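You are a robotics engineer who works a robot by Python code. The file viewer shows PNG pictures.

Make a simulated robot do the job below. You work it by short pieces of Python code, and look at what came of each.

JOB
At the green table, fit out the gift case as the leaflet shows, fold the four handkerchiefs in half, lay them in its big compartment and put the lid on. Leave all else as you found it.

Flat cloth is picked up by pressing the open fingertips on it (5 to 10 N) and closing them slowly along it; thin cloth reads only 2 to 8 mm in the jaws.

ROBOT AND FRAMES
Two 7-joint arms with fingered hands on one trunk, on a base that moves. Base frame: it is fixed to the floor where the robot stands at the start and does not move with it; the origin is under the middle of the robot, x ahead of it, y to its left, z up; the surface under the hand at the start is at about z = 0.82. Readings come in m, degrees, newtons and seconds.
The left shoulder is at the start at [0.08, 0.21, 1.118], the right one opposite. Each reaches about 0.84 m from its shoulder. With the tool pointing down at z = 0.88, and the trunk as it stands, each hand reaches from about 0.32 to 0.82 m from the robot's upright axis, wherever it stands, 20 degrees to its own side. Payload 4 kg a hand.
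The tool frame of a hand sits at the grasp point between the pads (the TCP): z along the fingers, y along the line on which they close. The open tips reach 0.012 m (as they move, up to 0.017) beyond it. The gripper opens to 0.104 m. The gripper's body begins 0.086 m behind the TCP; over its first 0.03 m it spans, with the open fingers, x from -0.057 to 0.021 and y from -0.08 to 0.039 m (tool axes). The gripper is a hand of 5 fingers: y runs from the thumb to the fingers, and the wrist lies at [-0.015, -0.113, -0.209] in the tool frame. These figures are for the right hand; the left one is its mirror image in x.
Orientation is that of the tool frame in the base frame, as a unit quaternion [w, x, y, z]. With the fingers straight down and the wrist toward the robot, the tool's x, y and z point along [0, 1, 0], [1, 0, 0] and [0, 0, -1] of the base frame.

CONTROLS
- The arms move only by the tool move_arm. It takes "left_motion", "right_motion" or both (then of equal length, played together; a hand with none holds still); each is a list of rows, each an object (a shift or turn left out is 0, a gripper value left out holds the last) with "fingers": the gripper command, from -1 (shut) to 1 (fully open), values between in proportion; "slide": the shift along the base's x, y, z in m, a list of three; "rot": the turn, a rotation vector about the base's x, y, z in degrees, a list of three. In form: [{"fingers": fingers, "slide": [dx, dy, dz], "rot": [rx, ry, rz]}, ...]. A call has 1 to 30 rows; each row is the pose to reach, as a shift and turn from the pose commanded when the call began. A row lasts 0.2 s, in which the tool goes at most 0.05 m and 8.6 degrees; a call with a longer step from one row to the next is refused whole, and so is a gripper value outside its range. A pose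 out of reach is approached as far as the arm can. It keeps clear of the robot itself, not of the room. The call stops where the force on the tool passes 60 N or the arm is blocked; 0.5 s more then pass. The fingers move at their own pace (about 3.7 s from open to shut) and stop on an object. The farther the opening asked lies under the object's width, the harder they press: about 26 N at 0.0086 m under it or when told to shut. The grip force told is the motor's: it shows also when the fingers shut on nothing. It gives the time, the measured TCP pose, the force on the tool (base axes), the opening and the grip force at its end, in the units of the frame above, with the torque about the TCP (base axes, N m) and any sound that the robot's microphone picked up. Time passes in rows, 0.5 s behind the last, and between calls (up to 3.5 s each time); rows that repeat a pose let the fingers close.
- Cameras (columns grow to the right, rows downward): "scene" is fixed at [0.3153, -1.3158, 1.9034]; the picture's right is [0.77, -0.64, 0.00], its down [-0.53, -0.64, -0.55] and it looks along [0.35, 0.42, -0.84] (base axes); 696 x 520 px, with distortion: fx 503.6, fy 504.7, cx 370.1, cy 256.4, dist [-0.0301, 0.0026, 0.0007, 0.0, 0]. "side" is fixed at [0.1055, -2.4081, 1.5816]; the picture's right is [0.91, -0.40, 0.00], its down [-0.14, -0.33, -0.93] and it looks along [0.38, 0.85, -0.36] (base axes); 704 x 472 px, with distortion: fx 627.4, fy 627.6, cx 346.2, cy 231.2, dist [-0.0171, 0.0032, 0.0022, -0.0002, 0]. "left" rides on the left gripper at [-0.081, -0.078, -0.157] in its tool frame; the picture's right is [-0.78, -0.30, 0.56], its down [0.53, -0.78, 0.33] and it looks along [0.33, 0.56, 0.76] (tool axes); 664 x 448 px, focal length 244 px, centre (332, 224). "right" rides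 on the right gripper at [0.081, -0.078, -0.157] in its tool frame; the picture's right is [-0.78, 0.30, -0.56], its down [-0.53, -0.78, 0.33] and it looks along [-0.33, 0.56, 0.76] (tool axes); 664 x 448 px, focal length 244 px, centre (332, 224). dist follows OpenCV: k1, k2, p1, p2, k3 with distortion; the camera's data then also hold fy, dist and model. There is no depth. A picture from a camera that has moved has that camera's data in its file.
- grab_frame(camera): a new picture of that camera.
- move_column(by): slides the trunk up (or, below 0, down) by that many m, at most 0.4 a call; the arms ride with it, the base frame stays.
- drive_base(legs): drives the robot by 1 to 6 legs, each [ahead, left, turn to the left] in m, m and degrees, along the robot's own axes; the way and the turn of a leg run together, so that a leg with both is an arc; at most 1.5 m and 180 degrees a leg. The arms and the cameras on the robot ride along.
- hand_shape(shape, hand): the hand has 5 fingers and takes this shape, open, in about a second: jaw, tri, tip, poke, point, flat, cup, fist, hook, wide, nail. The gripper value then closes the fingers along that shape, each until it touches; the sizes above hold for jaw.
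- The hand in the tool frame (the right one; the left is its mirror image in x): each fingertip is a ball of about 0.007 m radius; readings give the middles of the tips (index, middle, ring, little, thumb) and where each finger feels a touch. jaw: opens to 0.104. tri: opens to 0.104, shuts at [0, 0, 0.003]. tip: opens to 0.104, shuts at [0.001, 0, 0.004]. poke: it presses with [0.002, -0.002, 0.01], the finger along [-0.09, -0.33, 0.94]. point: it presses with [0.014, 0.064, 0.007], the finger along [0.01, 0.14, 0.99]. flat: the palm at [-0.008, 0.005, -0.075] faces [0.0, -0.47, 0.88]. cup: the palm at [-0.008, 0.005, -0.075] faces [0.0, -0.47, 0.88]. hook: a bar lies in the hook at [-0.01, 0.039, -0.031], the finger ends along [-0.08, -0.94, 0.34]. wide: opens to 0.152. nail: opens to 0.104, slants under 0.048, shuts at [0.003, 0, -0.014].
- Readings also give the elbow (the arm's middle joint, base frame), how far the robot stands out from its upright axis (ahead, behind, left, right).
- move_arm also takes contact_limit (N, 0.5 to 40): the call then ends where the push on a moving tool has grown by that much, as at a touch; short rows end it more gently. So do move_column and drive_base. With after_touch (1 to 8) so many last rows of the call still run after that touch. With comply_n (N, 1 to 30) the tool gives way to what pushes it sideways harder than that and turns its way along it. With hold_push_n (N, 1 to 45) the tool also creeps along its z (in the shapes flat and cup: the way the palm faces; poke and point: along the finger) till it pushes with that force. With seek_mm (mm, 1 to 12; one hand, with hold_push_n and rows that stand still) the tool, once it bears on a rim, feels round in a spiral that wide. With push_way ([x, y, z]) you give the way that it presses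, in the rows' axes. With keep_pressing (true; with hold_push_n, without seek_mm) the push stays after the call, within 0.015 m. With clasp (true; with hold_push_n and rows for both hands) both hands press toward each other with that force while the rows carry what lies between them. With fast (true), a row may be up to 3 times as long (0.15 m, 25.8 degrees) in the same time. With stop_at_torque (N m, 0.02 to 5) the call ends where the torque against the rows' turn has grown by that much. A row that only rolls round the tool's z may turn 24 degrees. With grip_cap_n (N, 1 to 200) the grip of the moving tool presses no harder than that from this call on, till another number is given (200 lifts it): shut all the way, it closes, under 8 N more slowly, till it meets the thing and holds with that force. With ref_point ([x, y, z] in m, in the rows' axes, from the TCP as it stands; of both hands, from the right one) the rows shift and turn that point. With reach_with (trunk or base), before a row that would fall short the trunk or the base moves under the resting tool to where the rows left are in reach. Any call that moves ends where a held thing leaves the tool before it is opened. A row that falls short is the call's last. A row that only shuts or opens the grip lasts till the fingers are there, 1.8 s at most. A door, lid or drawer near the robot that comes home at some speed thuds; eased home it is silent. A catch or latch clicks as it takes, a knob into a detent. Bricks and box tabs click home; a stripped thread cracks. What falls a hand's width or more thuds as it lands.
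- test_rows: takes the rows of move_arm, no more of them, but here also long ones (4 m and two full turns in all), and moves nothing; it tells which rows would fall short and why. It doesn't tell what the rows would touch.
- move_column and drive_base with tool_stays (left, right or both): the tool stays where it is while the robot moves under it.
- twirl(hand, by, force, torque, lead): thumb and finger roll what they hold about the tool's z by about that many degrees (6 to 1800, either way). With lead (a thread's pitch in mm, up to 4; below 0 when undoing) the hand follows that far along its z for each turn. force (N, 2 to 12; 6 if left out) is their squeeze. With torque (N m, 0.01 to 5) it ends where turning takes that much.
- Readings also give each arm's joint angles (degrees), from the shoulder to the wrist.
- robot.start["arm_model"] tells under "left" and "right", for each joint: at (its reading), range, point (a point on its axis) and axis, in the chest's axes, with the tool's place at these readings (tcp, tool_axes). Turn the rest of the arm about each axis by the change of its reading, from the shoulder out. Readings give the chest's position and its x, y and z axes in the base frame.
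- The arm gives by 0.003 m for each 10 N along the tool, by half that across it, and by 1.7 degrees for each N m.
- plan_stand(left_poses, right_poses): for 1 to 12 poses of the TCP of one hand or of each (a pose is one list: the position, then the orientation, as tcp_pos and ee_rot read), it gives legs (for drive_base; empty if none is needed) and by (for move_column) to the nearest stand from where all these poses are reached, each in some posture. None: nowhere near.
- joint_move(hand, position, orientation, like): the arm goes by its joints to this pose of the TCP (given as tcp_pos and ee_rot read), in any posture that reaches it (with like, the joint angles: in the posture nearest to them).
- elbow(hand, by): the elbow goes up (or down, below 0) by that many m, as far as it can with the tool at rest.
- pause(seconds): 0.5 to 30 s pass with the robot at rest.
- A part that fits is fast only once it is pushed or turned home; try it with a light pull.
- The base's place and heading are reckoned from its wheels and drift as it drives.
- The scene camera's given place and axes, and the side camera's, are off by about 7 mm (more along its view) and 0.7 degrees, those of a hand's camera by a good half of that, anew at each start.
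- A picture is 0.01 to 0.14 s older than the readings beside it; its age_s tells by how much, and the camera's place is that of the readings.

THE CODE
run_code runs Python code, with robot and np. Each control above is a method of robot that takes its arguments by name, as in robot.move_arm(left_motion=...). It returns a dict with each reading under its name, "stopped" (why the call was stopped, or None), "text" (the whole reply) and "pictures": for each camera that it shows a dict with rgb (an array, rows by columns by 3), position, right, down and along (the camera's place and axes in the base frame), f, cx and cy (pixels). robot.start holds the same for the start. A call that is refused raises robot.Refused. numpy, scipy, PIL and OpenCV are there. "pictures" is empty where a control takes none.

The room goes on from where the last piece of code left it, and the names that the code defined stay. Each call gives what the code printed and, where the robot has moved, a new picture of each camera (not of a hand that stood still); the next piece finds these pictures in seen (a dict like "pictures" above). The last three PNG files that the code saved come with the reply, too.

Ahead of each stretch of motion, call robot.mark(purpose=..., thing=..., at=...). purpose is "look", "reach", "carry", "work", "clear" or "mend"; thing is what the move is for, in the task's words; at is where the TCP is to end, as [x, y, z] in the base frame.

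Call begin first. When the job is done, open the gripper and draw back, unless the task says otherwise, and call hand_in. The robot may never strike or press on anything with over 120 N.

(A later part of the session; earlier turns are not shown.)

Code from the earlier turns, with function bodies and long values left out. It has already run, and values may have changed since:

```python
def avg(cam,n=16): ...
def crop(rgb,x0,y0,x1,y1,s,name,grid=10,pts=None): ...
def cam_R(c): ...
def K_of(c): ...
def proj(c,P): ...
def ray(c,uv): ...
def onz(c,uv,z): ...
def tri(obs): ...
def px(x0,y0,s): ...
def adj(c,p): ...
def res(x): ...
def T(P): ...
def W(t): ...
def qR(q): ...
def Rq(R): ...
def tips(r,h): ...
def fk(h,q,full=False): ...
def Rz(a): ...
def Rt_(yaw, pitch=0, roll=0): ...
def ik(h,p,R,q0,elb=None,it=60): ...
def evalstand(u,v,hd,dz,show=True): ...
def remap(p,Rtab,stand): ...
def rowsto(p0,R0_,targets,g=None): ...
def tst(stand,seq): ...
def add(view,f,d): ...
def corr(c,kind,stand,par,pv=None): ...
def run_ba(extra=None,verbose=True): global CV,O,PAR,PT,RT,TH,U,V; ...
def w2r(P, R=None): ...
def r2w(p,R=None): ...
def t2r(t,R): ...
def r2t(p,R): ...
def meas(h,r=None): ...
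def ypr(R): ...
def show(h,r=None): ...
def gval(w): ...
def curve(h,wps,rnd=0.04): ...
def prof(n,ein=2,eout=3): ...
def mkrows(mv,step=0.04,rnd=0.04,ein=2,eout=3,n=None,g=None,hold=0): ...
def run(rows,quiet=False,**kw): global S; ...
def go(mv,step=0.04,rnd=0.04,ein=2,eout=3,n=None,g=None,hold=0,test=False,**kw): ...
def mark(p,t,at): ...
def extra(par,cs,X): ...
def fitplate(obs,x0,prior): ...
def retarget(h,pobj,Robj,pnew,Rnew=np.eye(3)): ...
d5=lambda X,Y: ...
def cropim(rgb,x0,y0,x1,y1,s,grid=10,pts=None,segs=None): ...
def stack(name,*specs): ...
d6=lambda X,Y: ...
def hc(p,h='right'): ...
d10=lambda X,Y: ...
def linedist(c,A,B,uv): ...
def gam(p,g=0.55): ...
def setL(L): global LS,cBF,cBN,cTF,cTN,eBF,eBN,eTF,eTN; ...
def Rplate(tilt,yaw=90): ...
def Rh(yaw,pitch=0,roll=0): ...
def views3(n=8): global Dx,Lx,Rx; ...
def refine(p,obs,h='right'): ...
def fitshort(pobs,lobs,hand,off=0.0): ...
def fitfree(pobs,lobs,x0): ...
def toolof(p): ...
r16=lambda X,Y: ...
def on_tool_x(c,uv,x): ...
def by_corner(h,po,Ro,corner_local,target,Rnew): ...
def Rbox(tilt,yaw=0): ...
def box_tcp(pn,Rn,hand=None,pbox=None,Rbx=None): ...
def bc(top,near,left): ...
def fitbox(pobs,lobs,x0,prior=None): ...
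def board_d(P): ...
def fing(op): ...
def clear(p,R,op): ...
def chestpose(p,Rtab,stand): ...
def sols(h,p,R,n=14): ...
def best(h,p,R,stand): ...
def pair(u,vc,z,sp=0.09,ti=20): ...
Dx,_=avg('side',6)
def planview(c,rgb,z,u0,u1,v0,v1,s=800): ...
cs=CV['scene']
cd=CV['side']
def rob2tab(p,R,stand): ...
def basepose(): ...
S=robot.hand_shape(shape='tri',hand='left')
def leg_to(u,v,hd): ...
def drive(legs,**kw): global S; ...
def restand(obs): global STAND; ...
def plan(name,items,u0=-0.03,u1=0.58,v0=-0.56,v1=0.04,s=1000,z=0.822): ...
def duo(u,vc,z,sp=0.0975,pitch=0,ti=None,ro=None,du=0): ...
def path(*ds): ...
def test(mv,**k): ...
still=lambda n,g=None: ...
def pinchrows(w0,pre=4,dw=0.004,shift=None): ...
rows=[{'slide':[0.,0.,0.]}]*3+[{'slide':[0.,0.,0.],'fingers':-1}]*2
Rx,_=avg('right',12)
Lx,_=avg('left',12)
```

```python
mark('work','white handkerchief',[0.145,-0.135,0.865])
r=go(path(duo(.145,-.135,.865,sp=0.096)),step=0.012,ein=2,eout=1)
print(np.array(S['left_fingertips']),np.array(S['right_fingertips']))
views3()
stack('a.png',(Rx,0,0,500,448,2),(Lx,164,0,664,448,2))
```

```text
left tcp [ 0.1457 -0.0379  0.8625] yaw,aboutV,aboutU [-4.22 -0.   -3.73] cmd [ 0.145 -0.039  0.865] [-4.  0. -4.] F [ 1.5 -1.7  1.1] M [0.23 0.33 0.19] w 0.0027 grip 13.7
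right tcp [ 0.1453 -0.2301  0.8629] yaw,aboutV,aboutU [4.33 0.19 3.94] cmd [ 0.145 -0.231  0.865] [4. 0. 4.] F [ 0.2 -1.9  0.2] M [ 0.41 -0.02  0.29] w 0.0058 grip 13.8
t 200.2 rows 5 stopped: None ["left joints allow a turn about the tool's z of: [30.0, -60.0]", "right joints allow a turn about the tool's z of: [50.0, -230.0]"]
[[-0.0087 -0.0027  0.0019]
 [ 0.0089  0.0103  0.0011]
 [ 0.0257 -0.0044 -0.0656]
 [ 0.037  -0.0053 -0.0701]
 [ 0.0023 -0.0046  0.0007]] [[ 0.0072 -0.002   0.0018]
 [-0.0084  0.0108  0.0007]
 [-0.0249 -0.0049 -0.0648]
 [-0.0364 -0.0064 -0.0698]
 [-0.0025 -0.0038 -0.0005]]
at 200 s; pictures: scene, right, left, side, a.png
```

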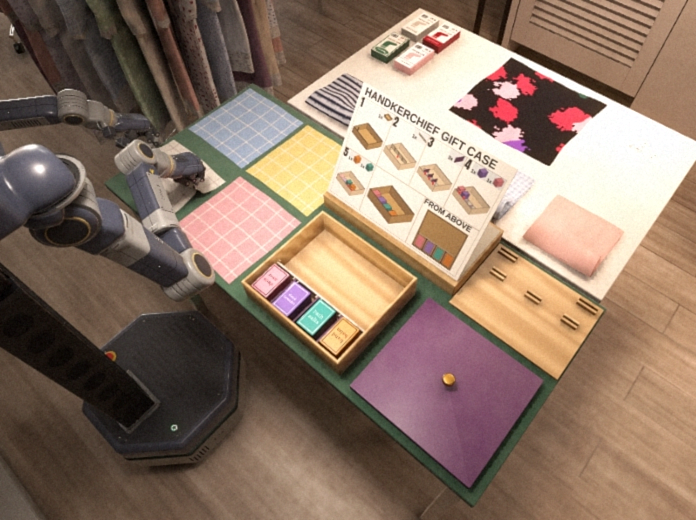

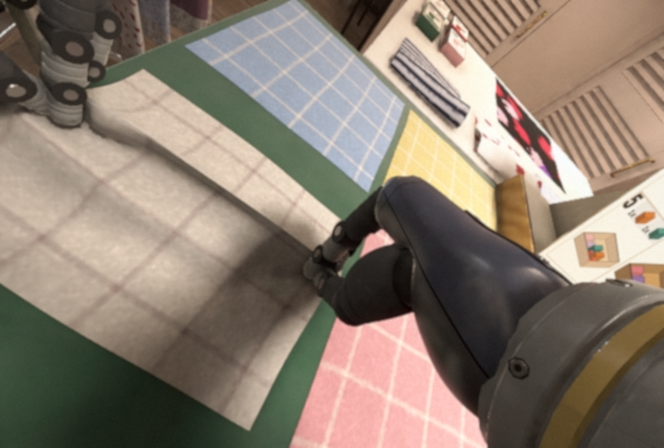

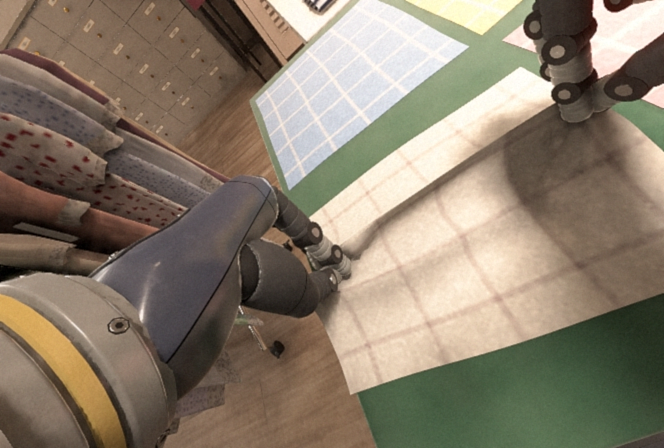

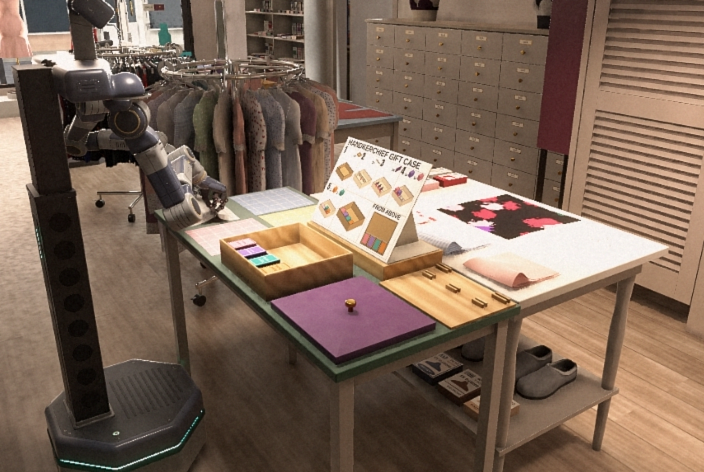

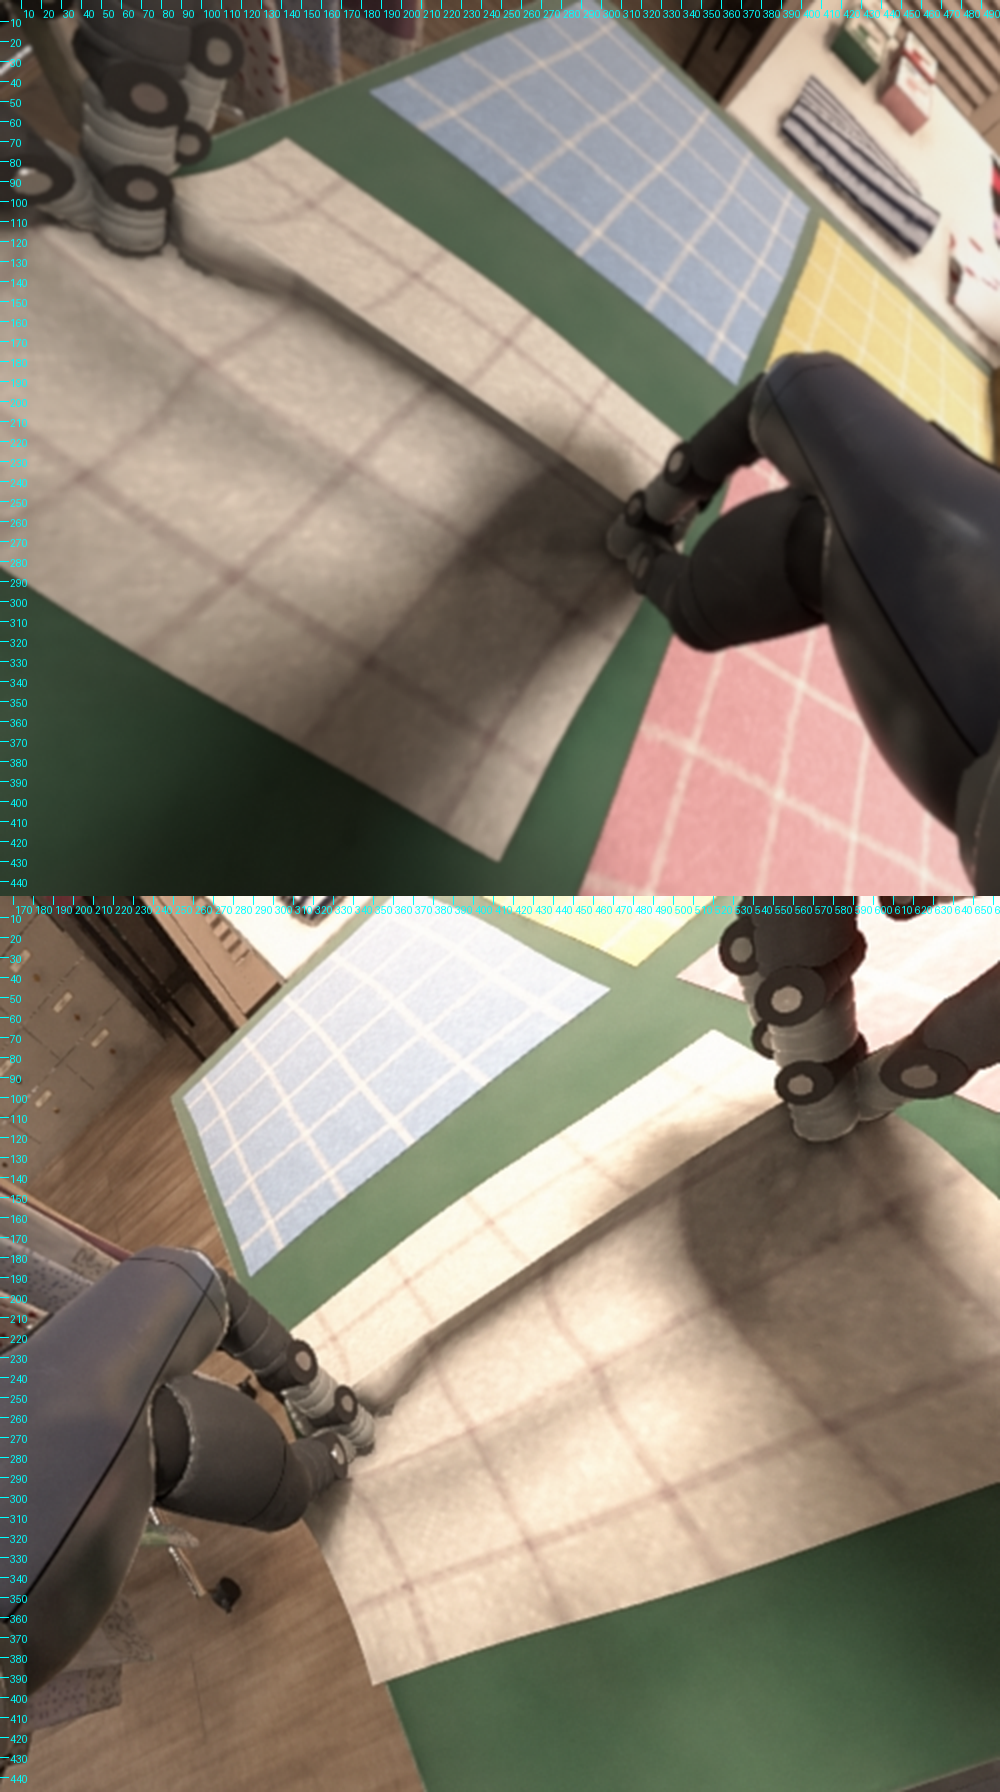

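```python
mark('work','white handkerchief',[0.135,-0.135,0.962])
r=go(path(duo(.135,-.135,.962,sp=0.096)),step=0.022,ein=2,eout=3)
views3(); Sx,_=avg('scene',6)
stack('a.png',(Rx,0,0,500,448,2),(Lx,164,0,664,448,2)); stack('b.png',(Dx,130,130,300,270,6),(Sx,90,90,260,250,5))
```

```text
left tcp [ 0.1351 -0.0381  0.9595] yaw,aboutV,aboutU [-4.06  0.   -3.73] cmd [ 0.135 -0.039  0.962] [-4.  0. -4.] F [ 0.4 -0.1  1.7] M [0.01 0.22 0.11] w 0.0029 grip 14.1
right tcp [ 0.1354 -0.23    0.9604] yaw,aboutV,aboutU [4.34 0.26 4.03] cmd [ 0.135 -0.231  0.962] [4. 0. 4.] F [-1.7 -1.1  0.1] M [ 0.23 -0.17  0.2 ] w 0.0058 grip 14.2
t 202.0 rows 7 stopped: None ["left joints allow a turn about the tool's z of: [220.0, -50.0]", "right joints allow a turn about the tool's z of: [20.0, -250.0]"]
at 204 s; pictures: scene, right, left, side, a.png, b.png
```

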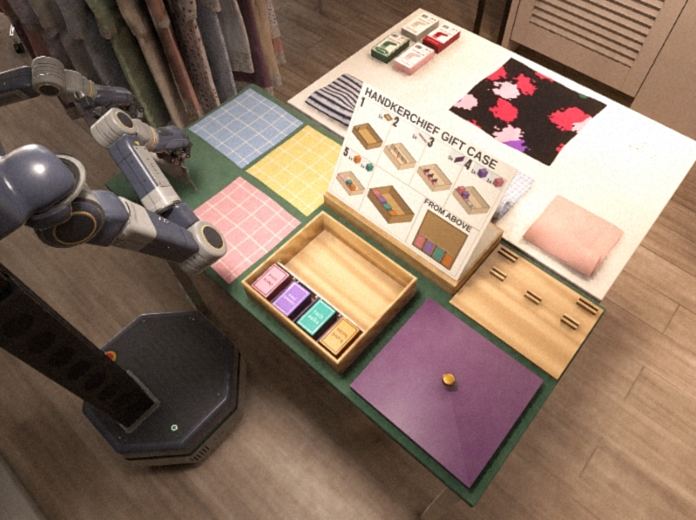

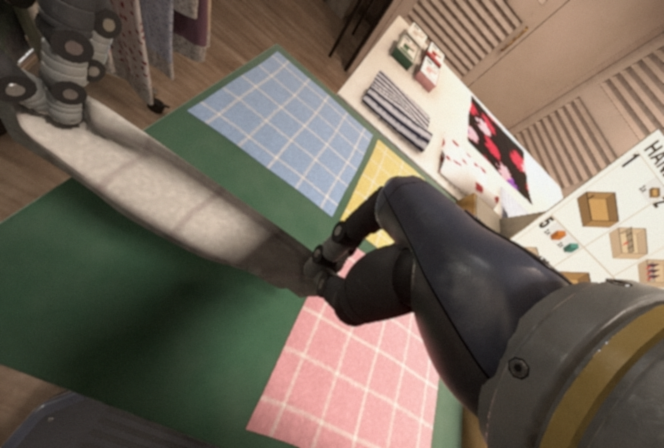

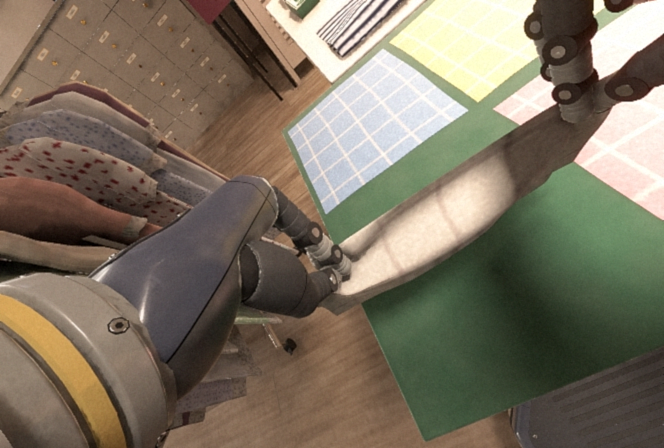

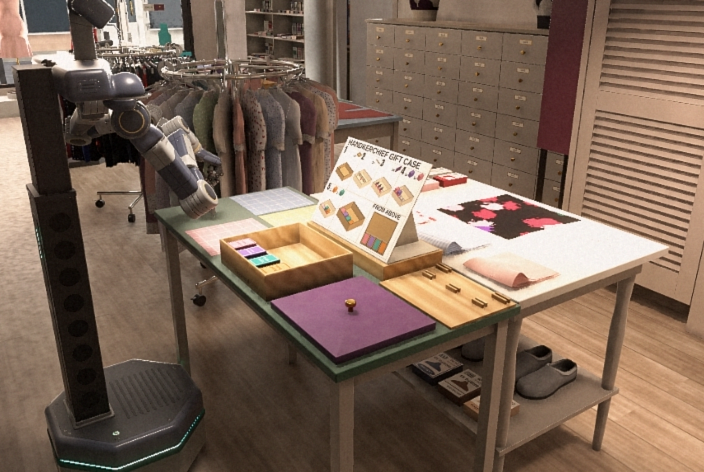

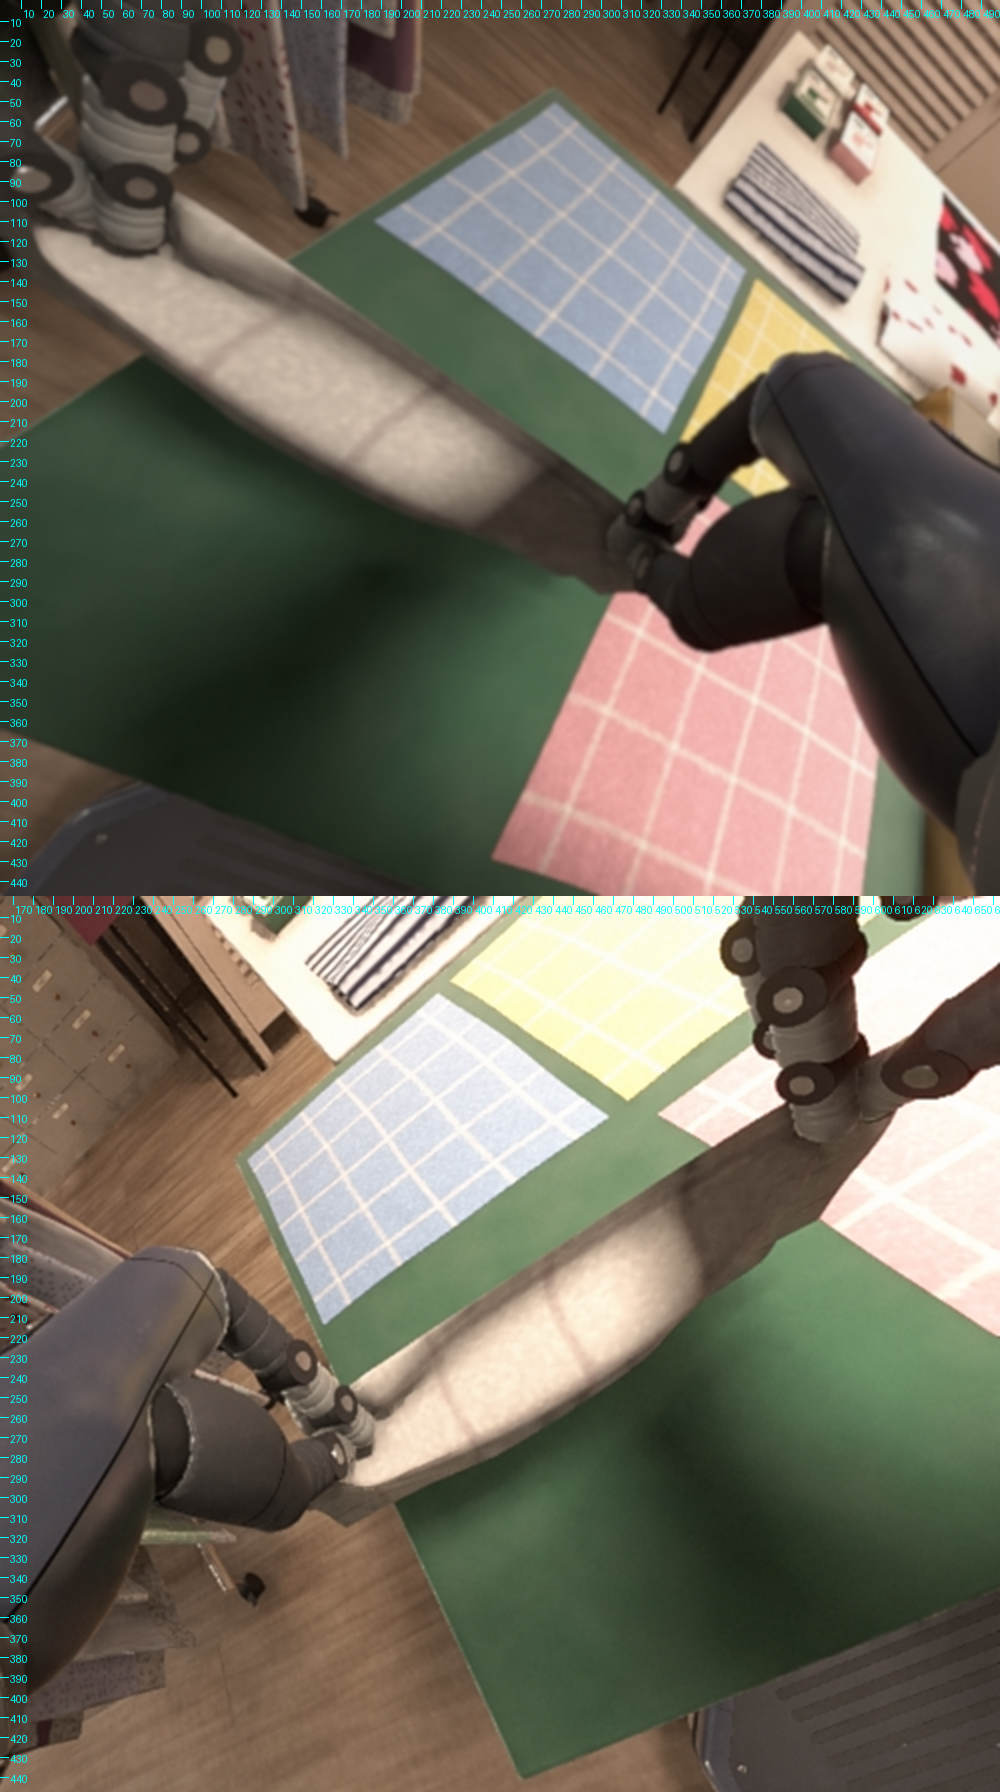

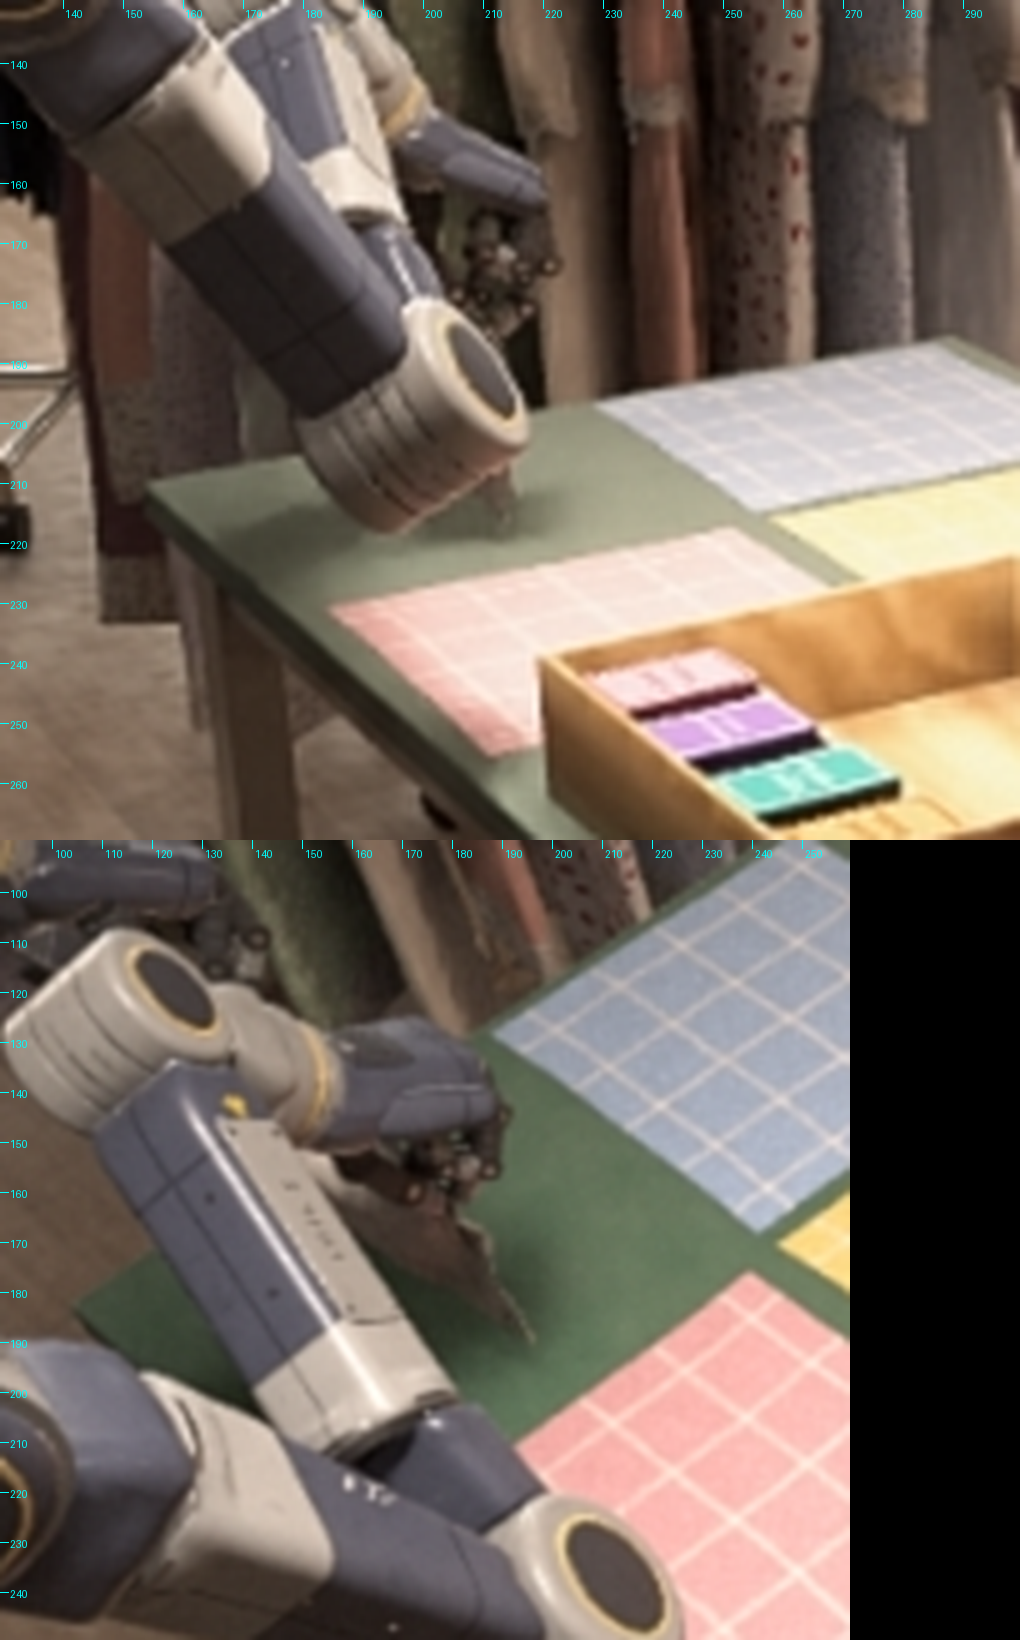

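```python
Sx,_=avg('scene',10); Dx,_=avg('side',10)
P,e=tri([(cs,(196,190)),(cd,(214,218))]); print(T(P),e)
stack('a.png',(gam(Sx,0.7),160,150,215,200,16),(gam(Dx,0.8),195,195,235,230,16))
```

```text
[ 0.1482 -0.229   0.8294] [array([-1.1,  0.4]), array([ 0.8, -0.1])]
at 204 s; pictures: a.png
```

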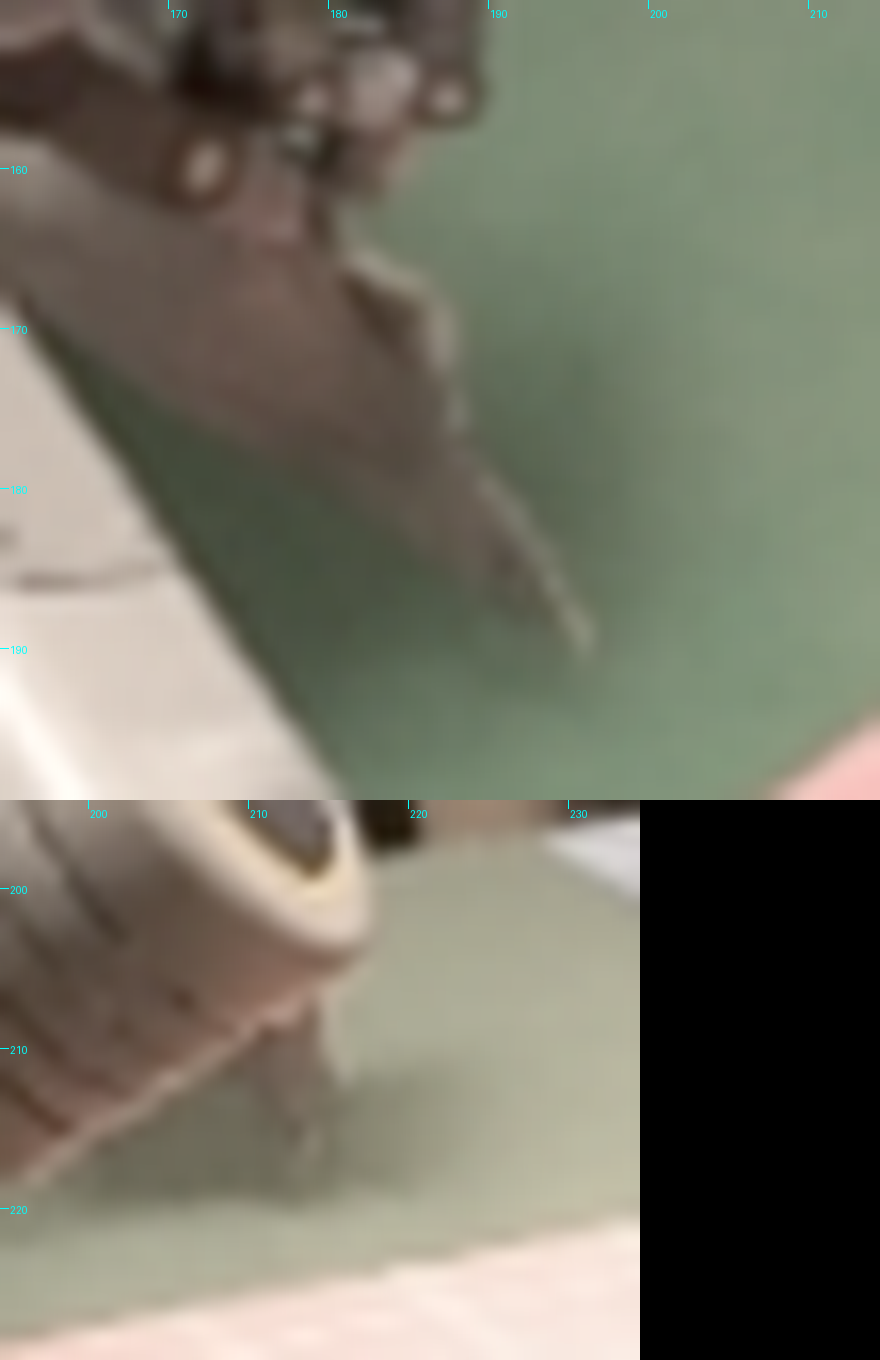

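```python
mv=path(duo(.108,-.135,.964,sp=0.0965),duo(.128,-.135,.948,sp=0.0965),duo(.245,-.135,.842,sp=0.0965))
assert test(mv,step=0.02,rnd=0.012)
mark('work','white handkerchief',[0.245,-0.135,0.842])
r=go(mv,step=0.02,rnd=0.012,ein=2,eout=3)
views3()
stack('a.png',(Rx,0,0,500,448,2),(Lx,164,0,664,448,2))
plan('c.png',[(hc(Lx,'left'),Lx),(hc(Rx),Rx)],u0=0.03,u1=0.35,v0=-0.30,v1=0.02,s=2200,z=0.826)
```

```text
['every row is in reach']
left tcp [ 0.2459 -0.0372  0.8396] yaw,aboutV,aboutU [-4.22  0.07 -3.65] cmd [ 0.245  -0.0385  0.842 ] [-4.  0. -4.] F [ 0.3 -2.4  1.7] M [0.   0.14 0.3 ] w 0.0029 grip 14.4
right tcp [ 0.2452 -0.2306  0.8401] yaw,aboutV,aboutU [3.92 0.2  3.94] cmd [ 0.245  -0.2315  0.842 ] [4. 0. 4.] F [-1.6 -0.4  3.1] M [0.21 0.01 0.29] w 0.0058 grip 13.8
t 206.7 rows 13 stopped: None ["left joints allow a turn about the tool's z of: [180.0, -150.0]", "right joints allow a turn about the tool's z of: [120.0, -150.0]"]
at 207 s; pictures: scene, right, left, side, a.png, c.png
```

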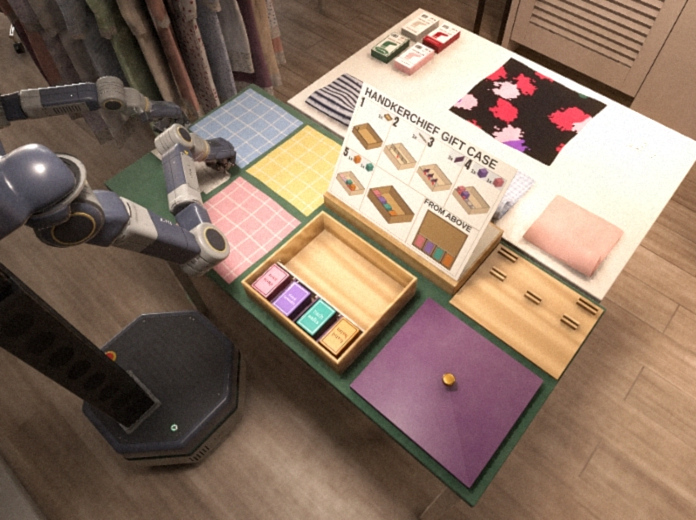

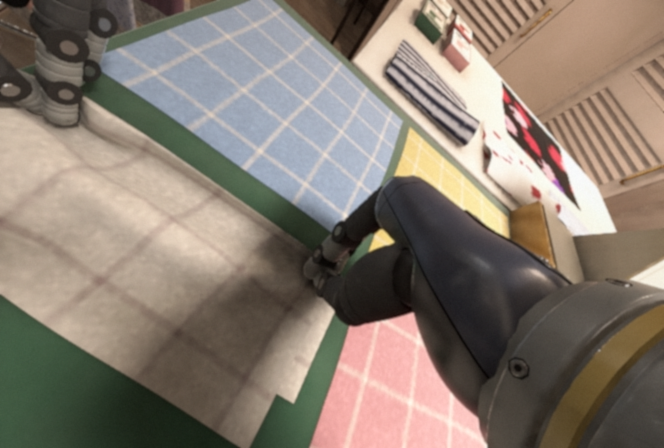

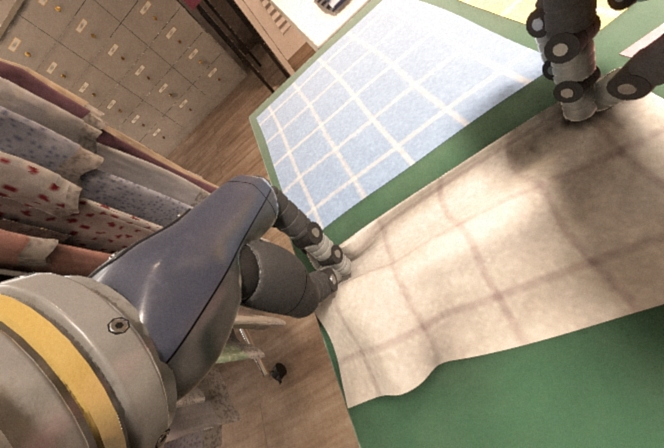

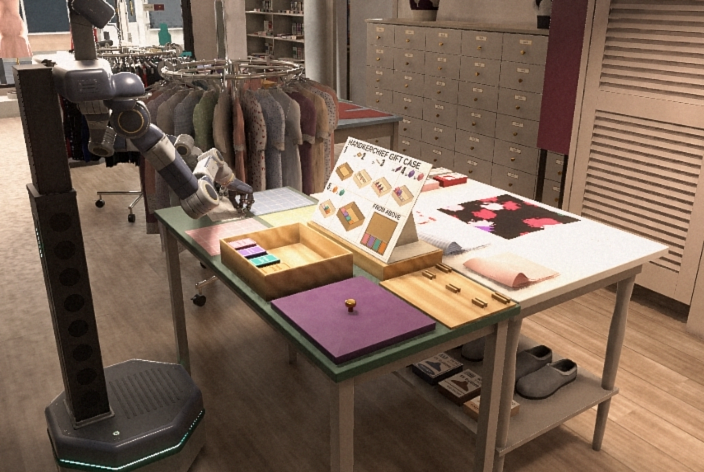

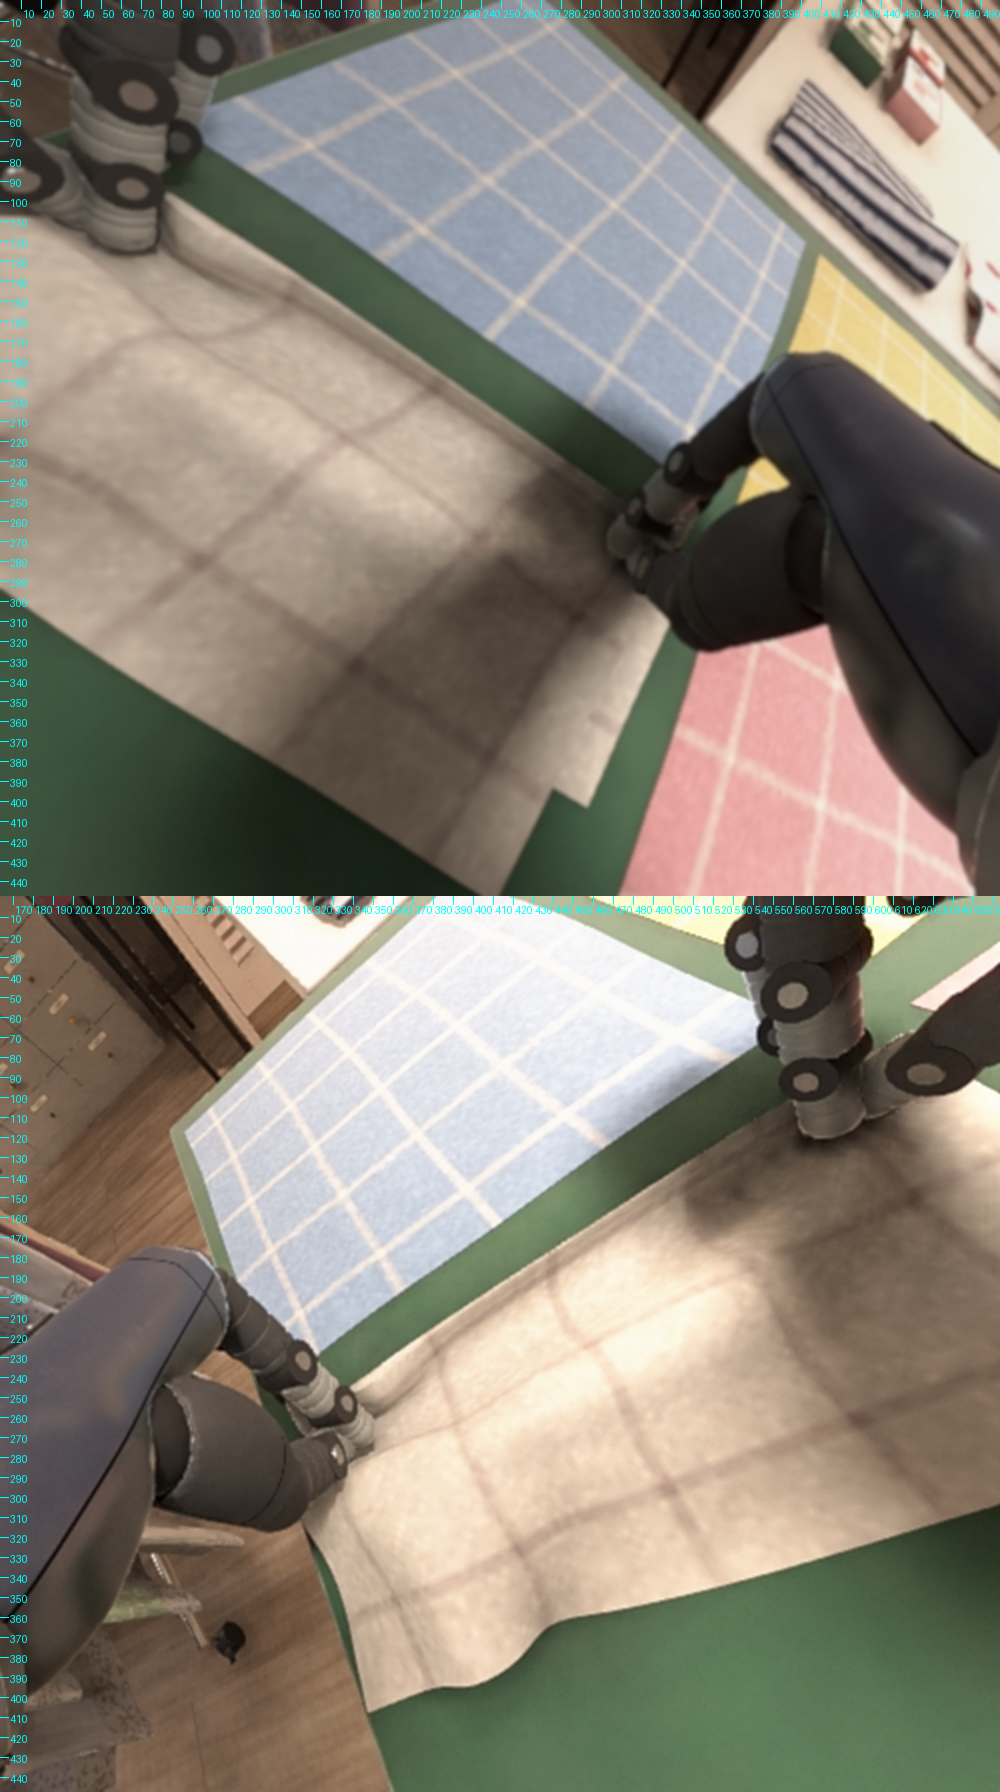

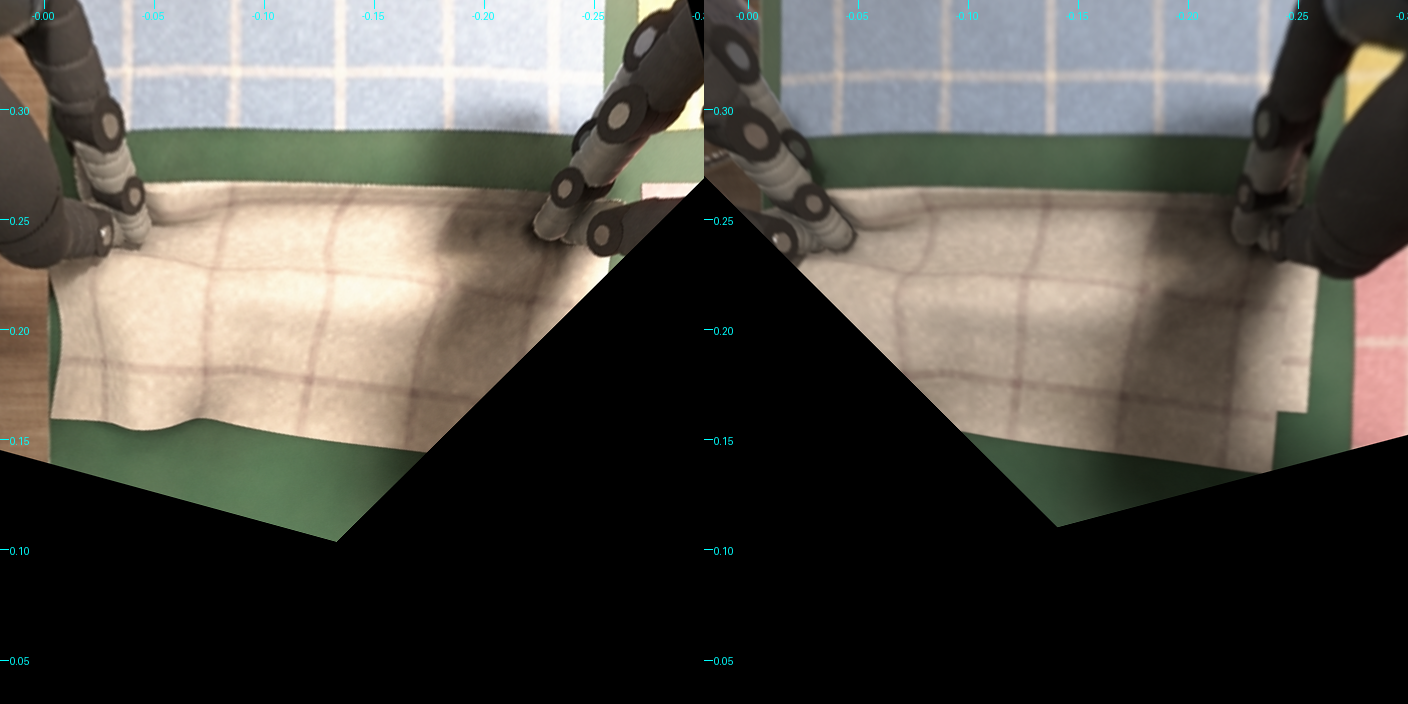

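```python
mark('clear','white handkerchief',[0.26,-0.135,0.90])
r=run({'left_motion':[{'fingers':gval(0.022)}],'right_motion':[{'fingers':gval(0.022)}]})
r=go(path(duo(.248,-.135,.865),duo(.275,-.135,.905)),step=0.025,rnd=0.02,ein=1,eout=2,g=(1,gval(0.05)))
views3(); Sx,_=avg('scene',6)
stack('a.png',(Rx,0,0,500,448,2),(Lx,164,0,664,448,2))
plan('c.png',[(hc(Lx,'left'),Lx),(hc(Rx),Rx)],u0=0.03,u1=0.35,v0=-0.30,v1=0.02,s=2200,z=0.826)
```

```text
left tcp [ 0.2458 -0.0371  0.8397] yaw,aboutV,aboutU [-4.06  0.   -3.73] cmd [ 0.245  -0.0385  0.842 ] [-4.  0. -4.] F [ 0.5 -1.1  1.9] M [-0.04  0.17  0.24] w 0.0229 grip 0.0
right tcp [ 0.2448 -0.2307  0.8401] yaw,aboutV,aboutU [3.92 0.2  3.94] cmd [ 0.245  -0.2315  0.842 ] [4. 0. 4.] F [-1.  -1.1  2.8] M [0.16 0.13 0.31] w 0.0226 grip 0.0
t 207.8 rows 1 stopped: None ["left joints allow a turn about the tool's z of: [180.0, -150.0]", "right joints allow a turn about the tool's z of: [120.0, -150.0]"]
left tcp [ 0.2761 -0.0365  0.9026] yaw,aboutV,aboutU [-4.22  0.07 -3.65] cmd [ 0.275  -0.0375  0.905 ] [-4.  0. -4.] F [-0.9 -1.1  1.7] M [-0.02  0.14  0.14] w 0.0492 grip 0.1
right tcp [ 0.2756 -0.2318  0.9031] yaw,aboutV,aboutU [3.92 0.2  3.94] cmd [ 0.275  -0.2325  0.905 ] [4. 0. 4.] F [-2.3  0.3 -0.2] M [-0.02 -0.23 -0.06] w 0.049 grip 0.1
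t 209.1 rows 5 stopped: None ["left joints allow a turn about the tool's z of: [170.0, -150.0]", "right joints allow a turn about the tool's z of: [110.0, -140.0]"]
at 209 s; pictures: scene, right, left, side, a.png, c.png
```

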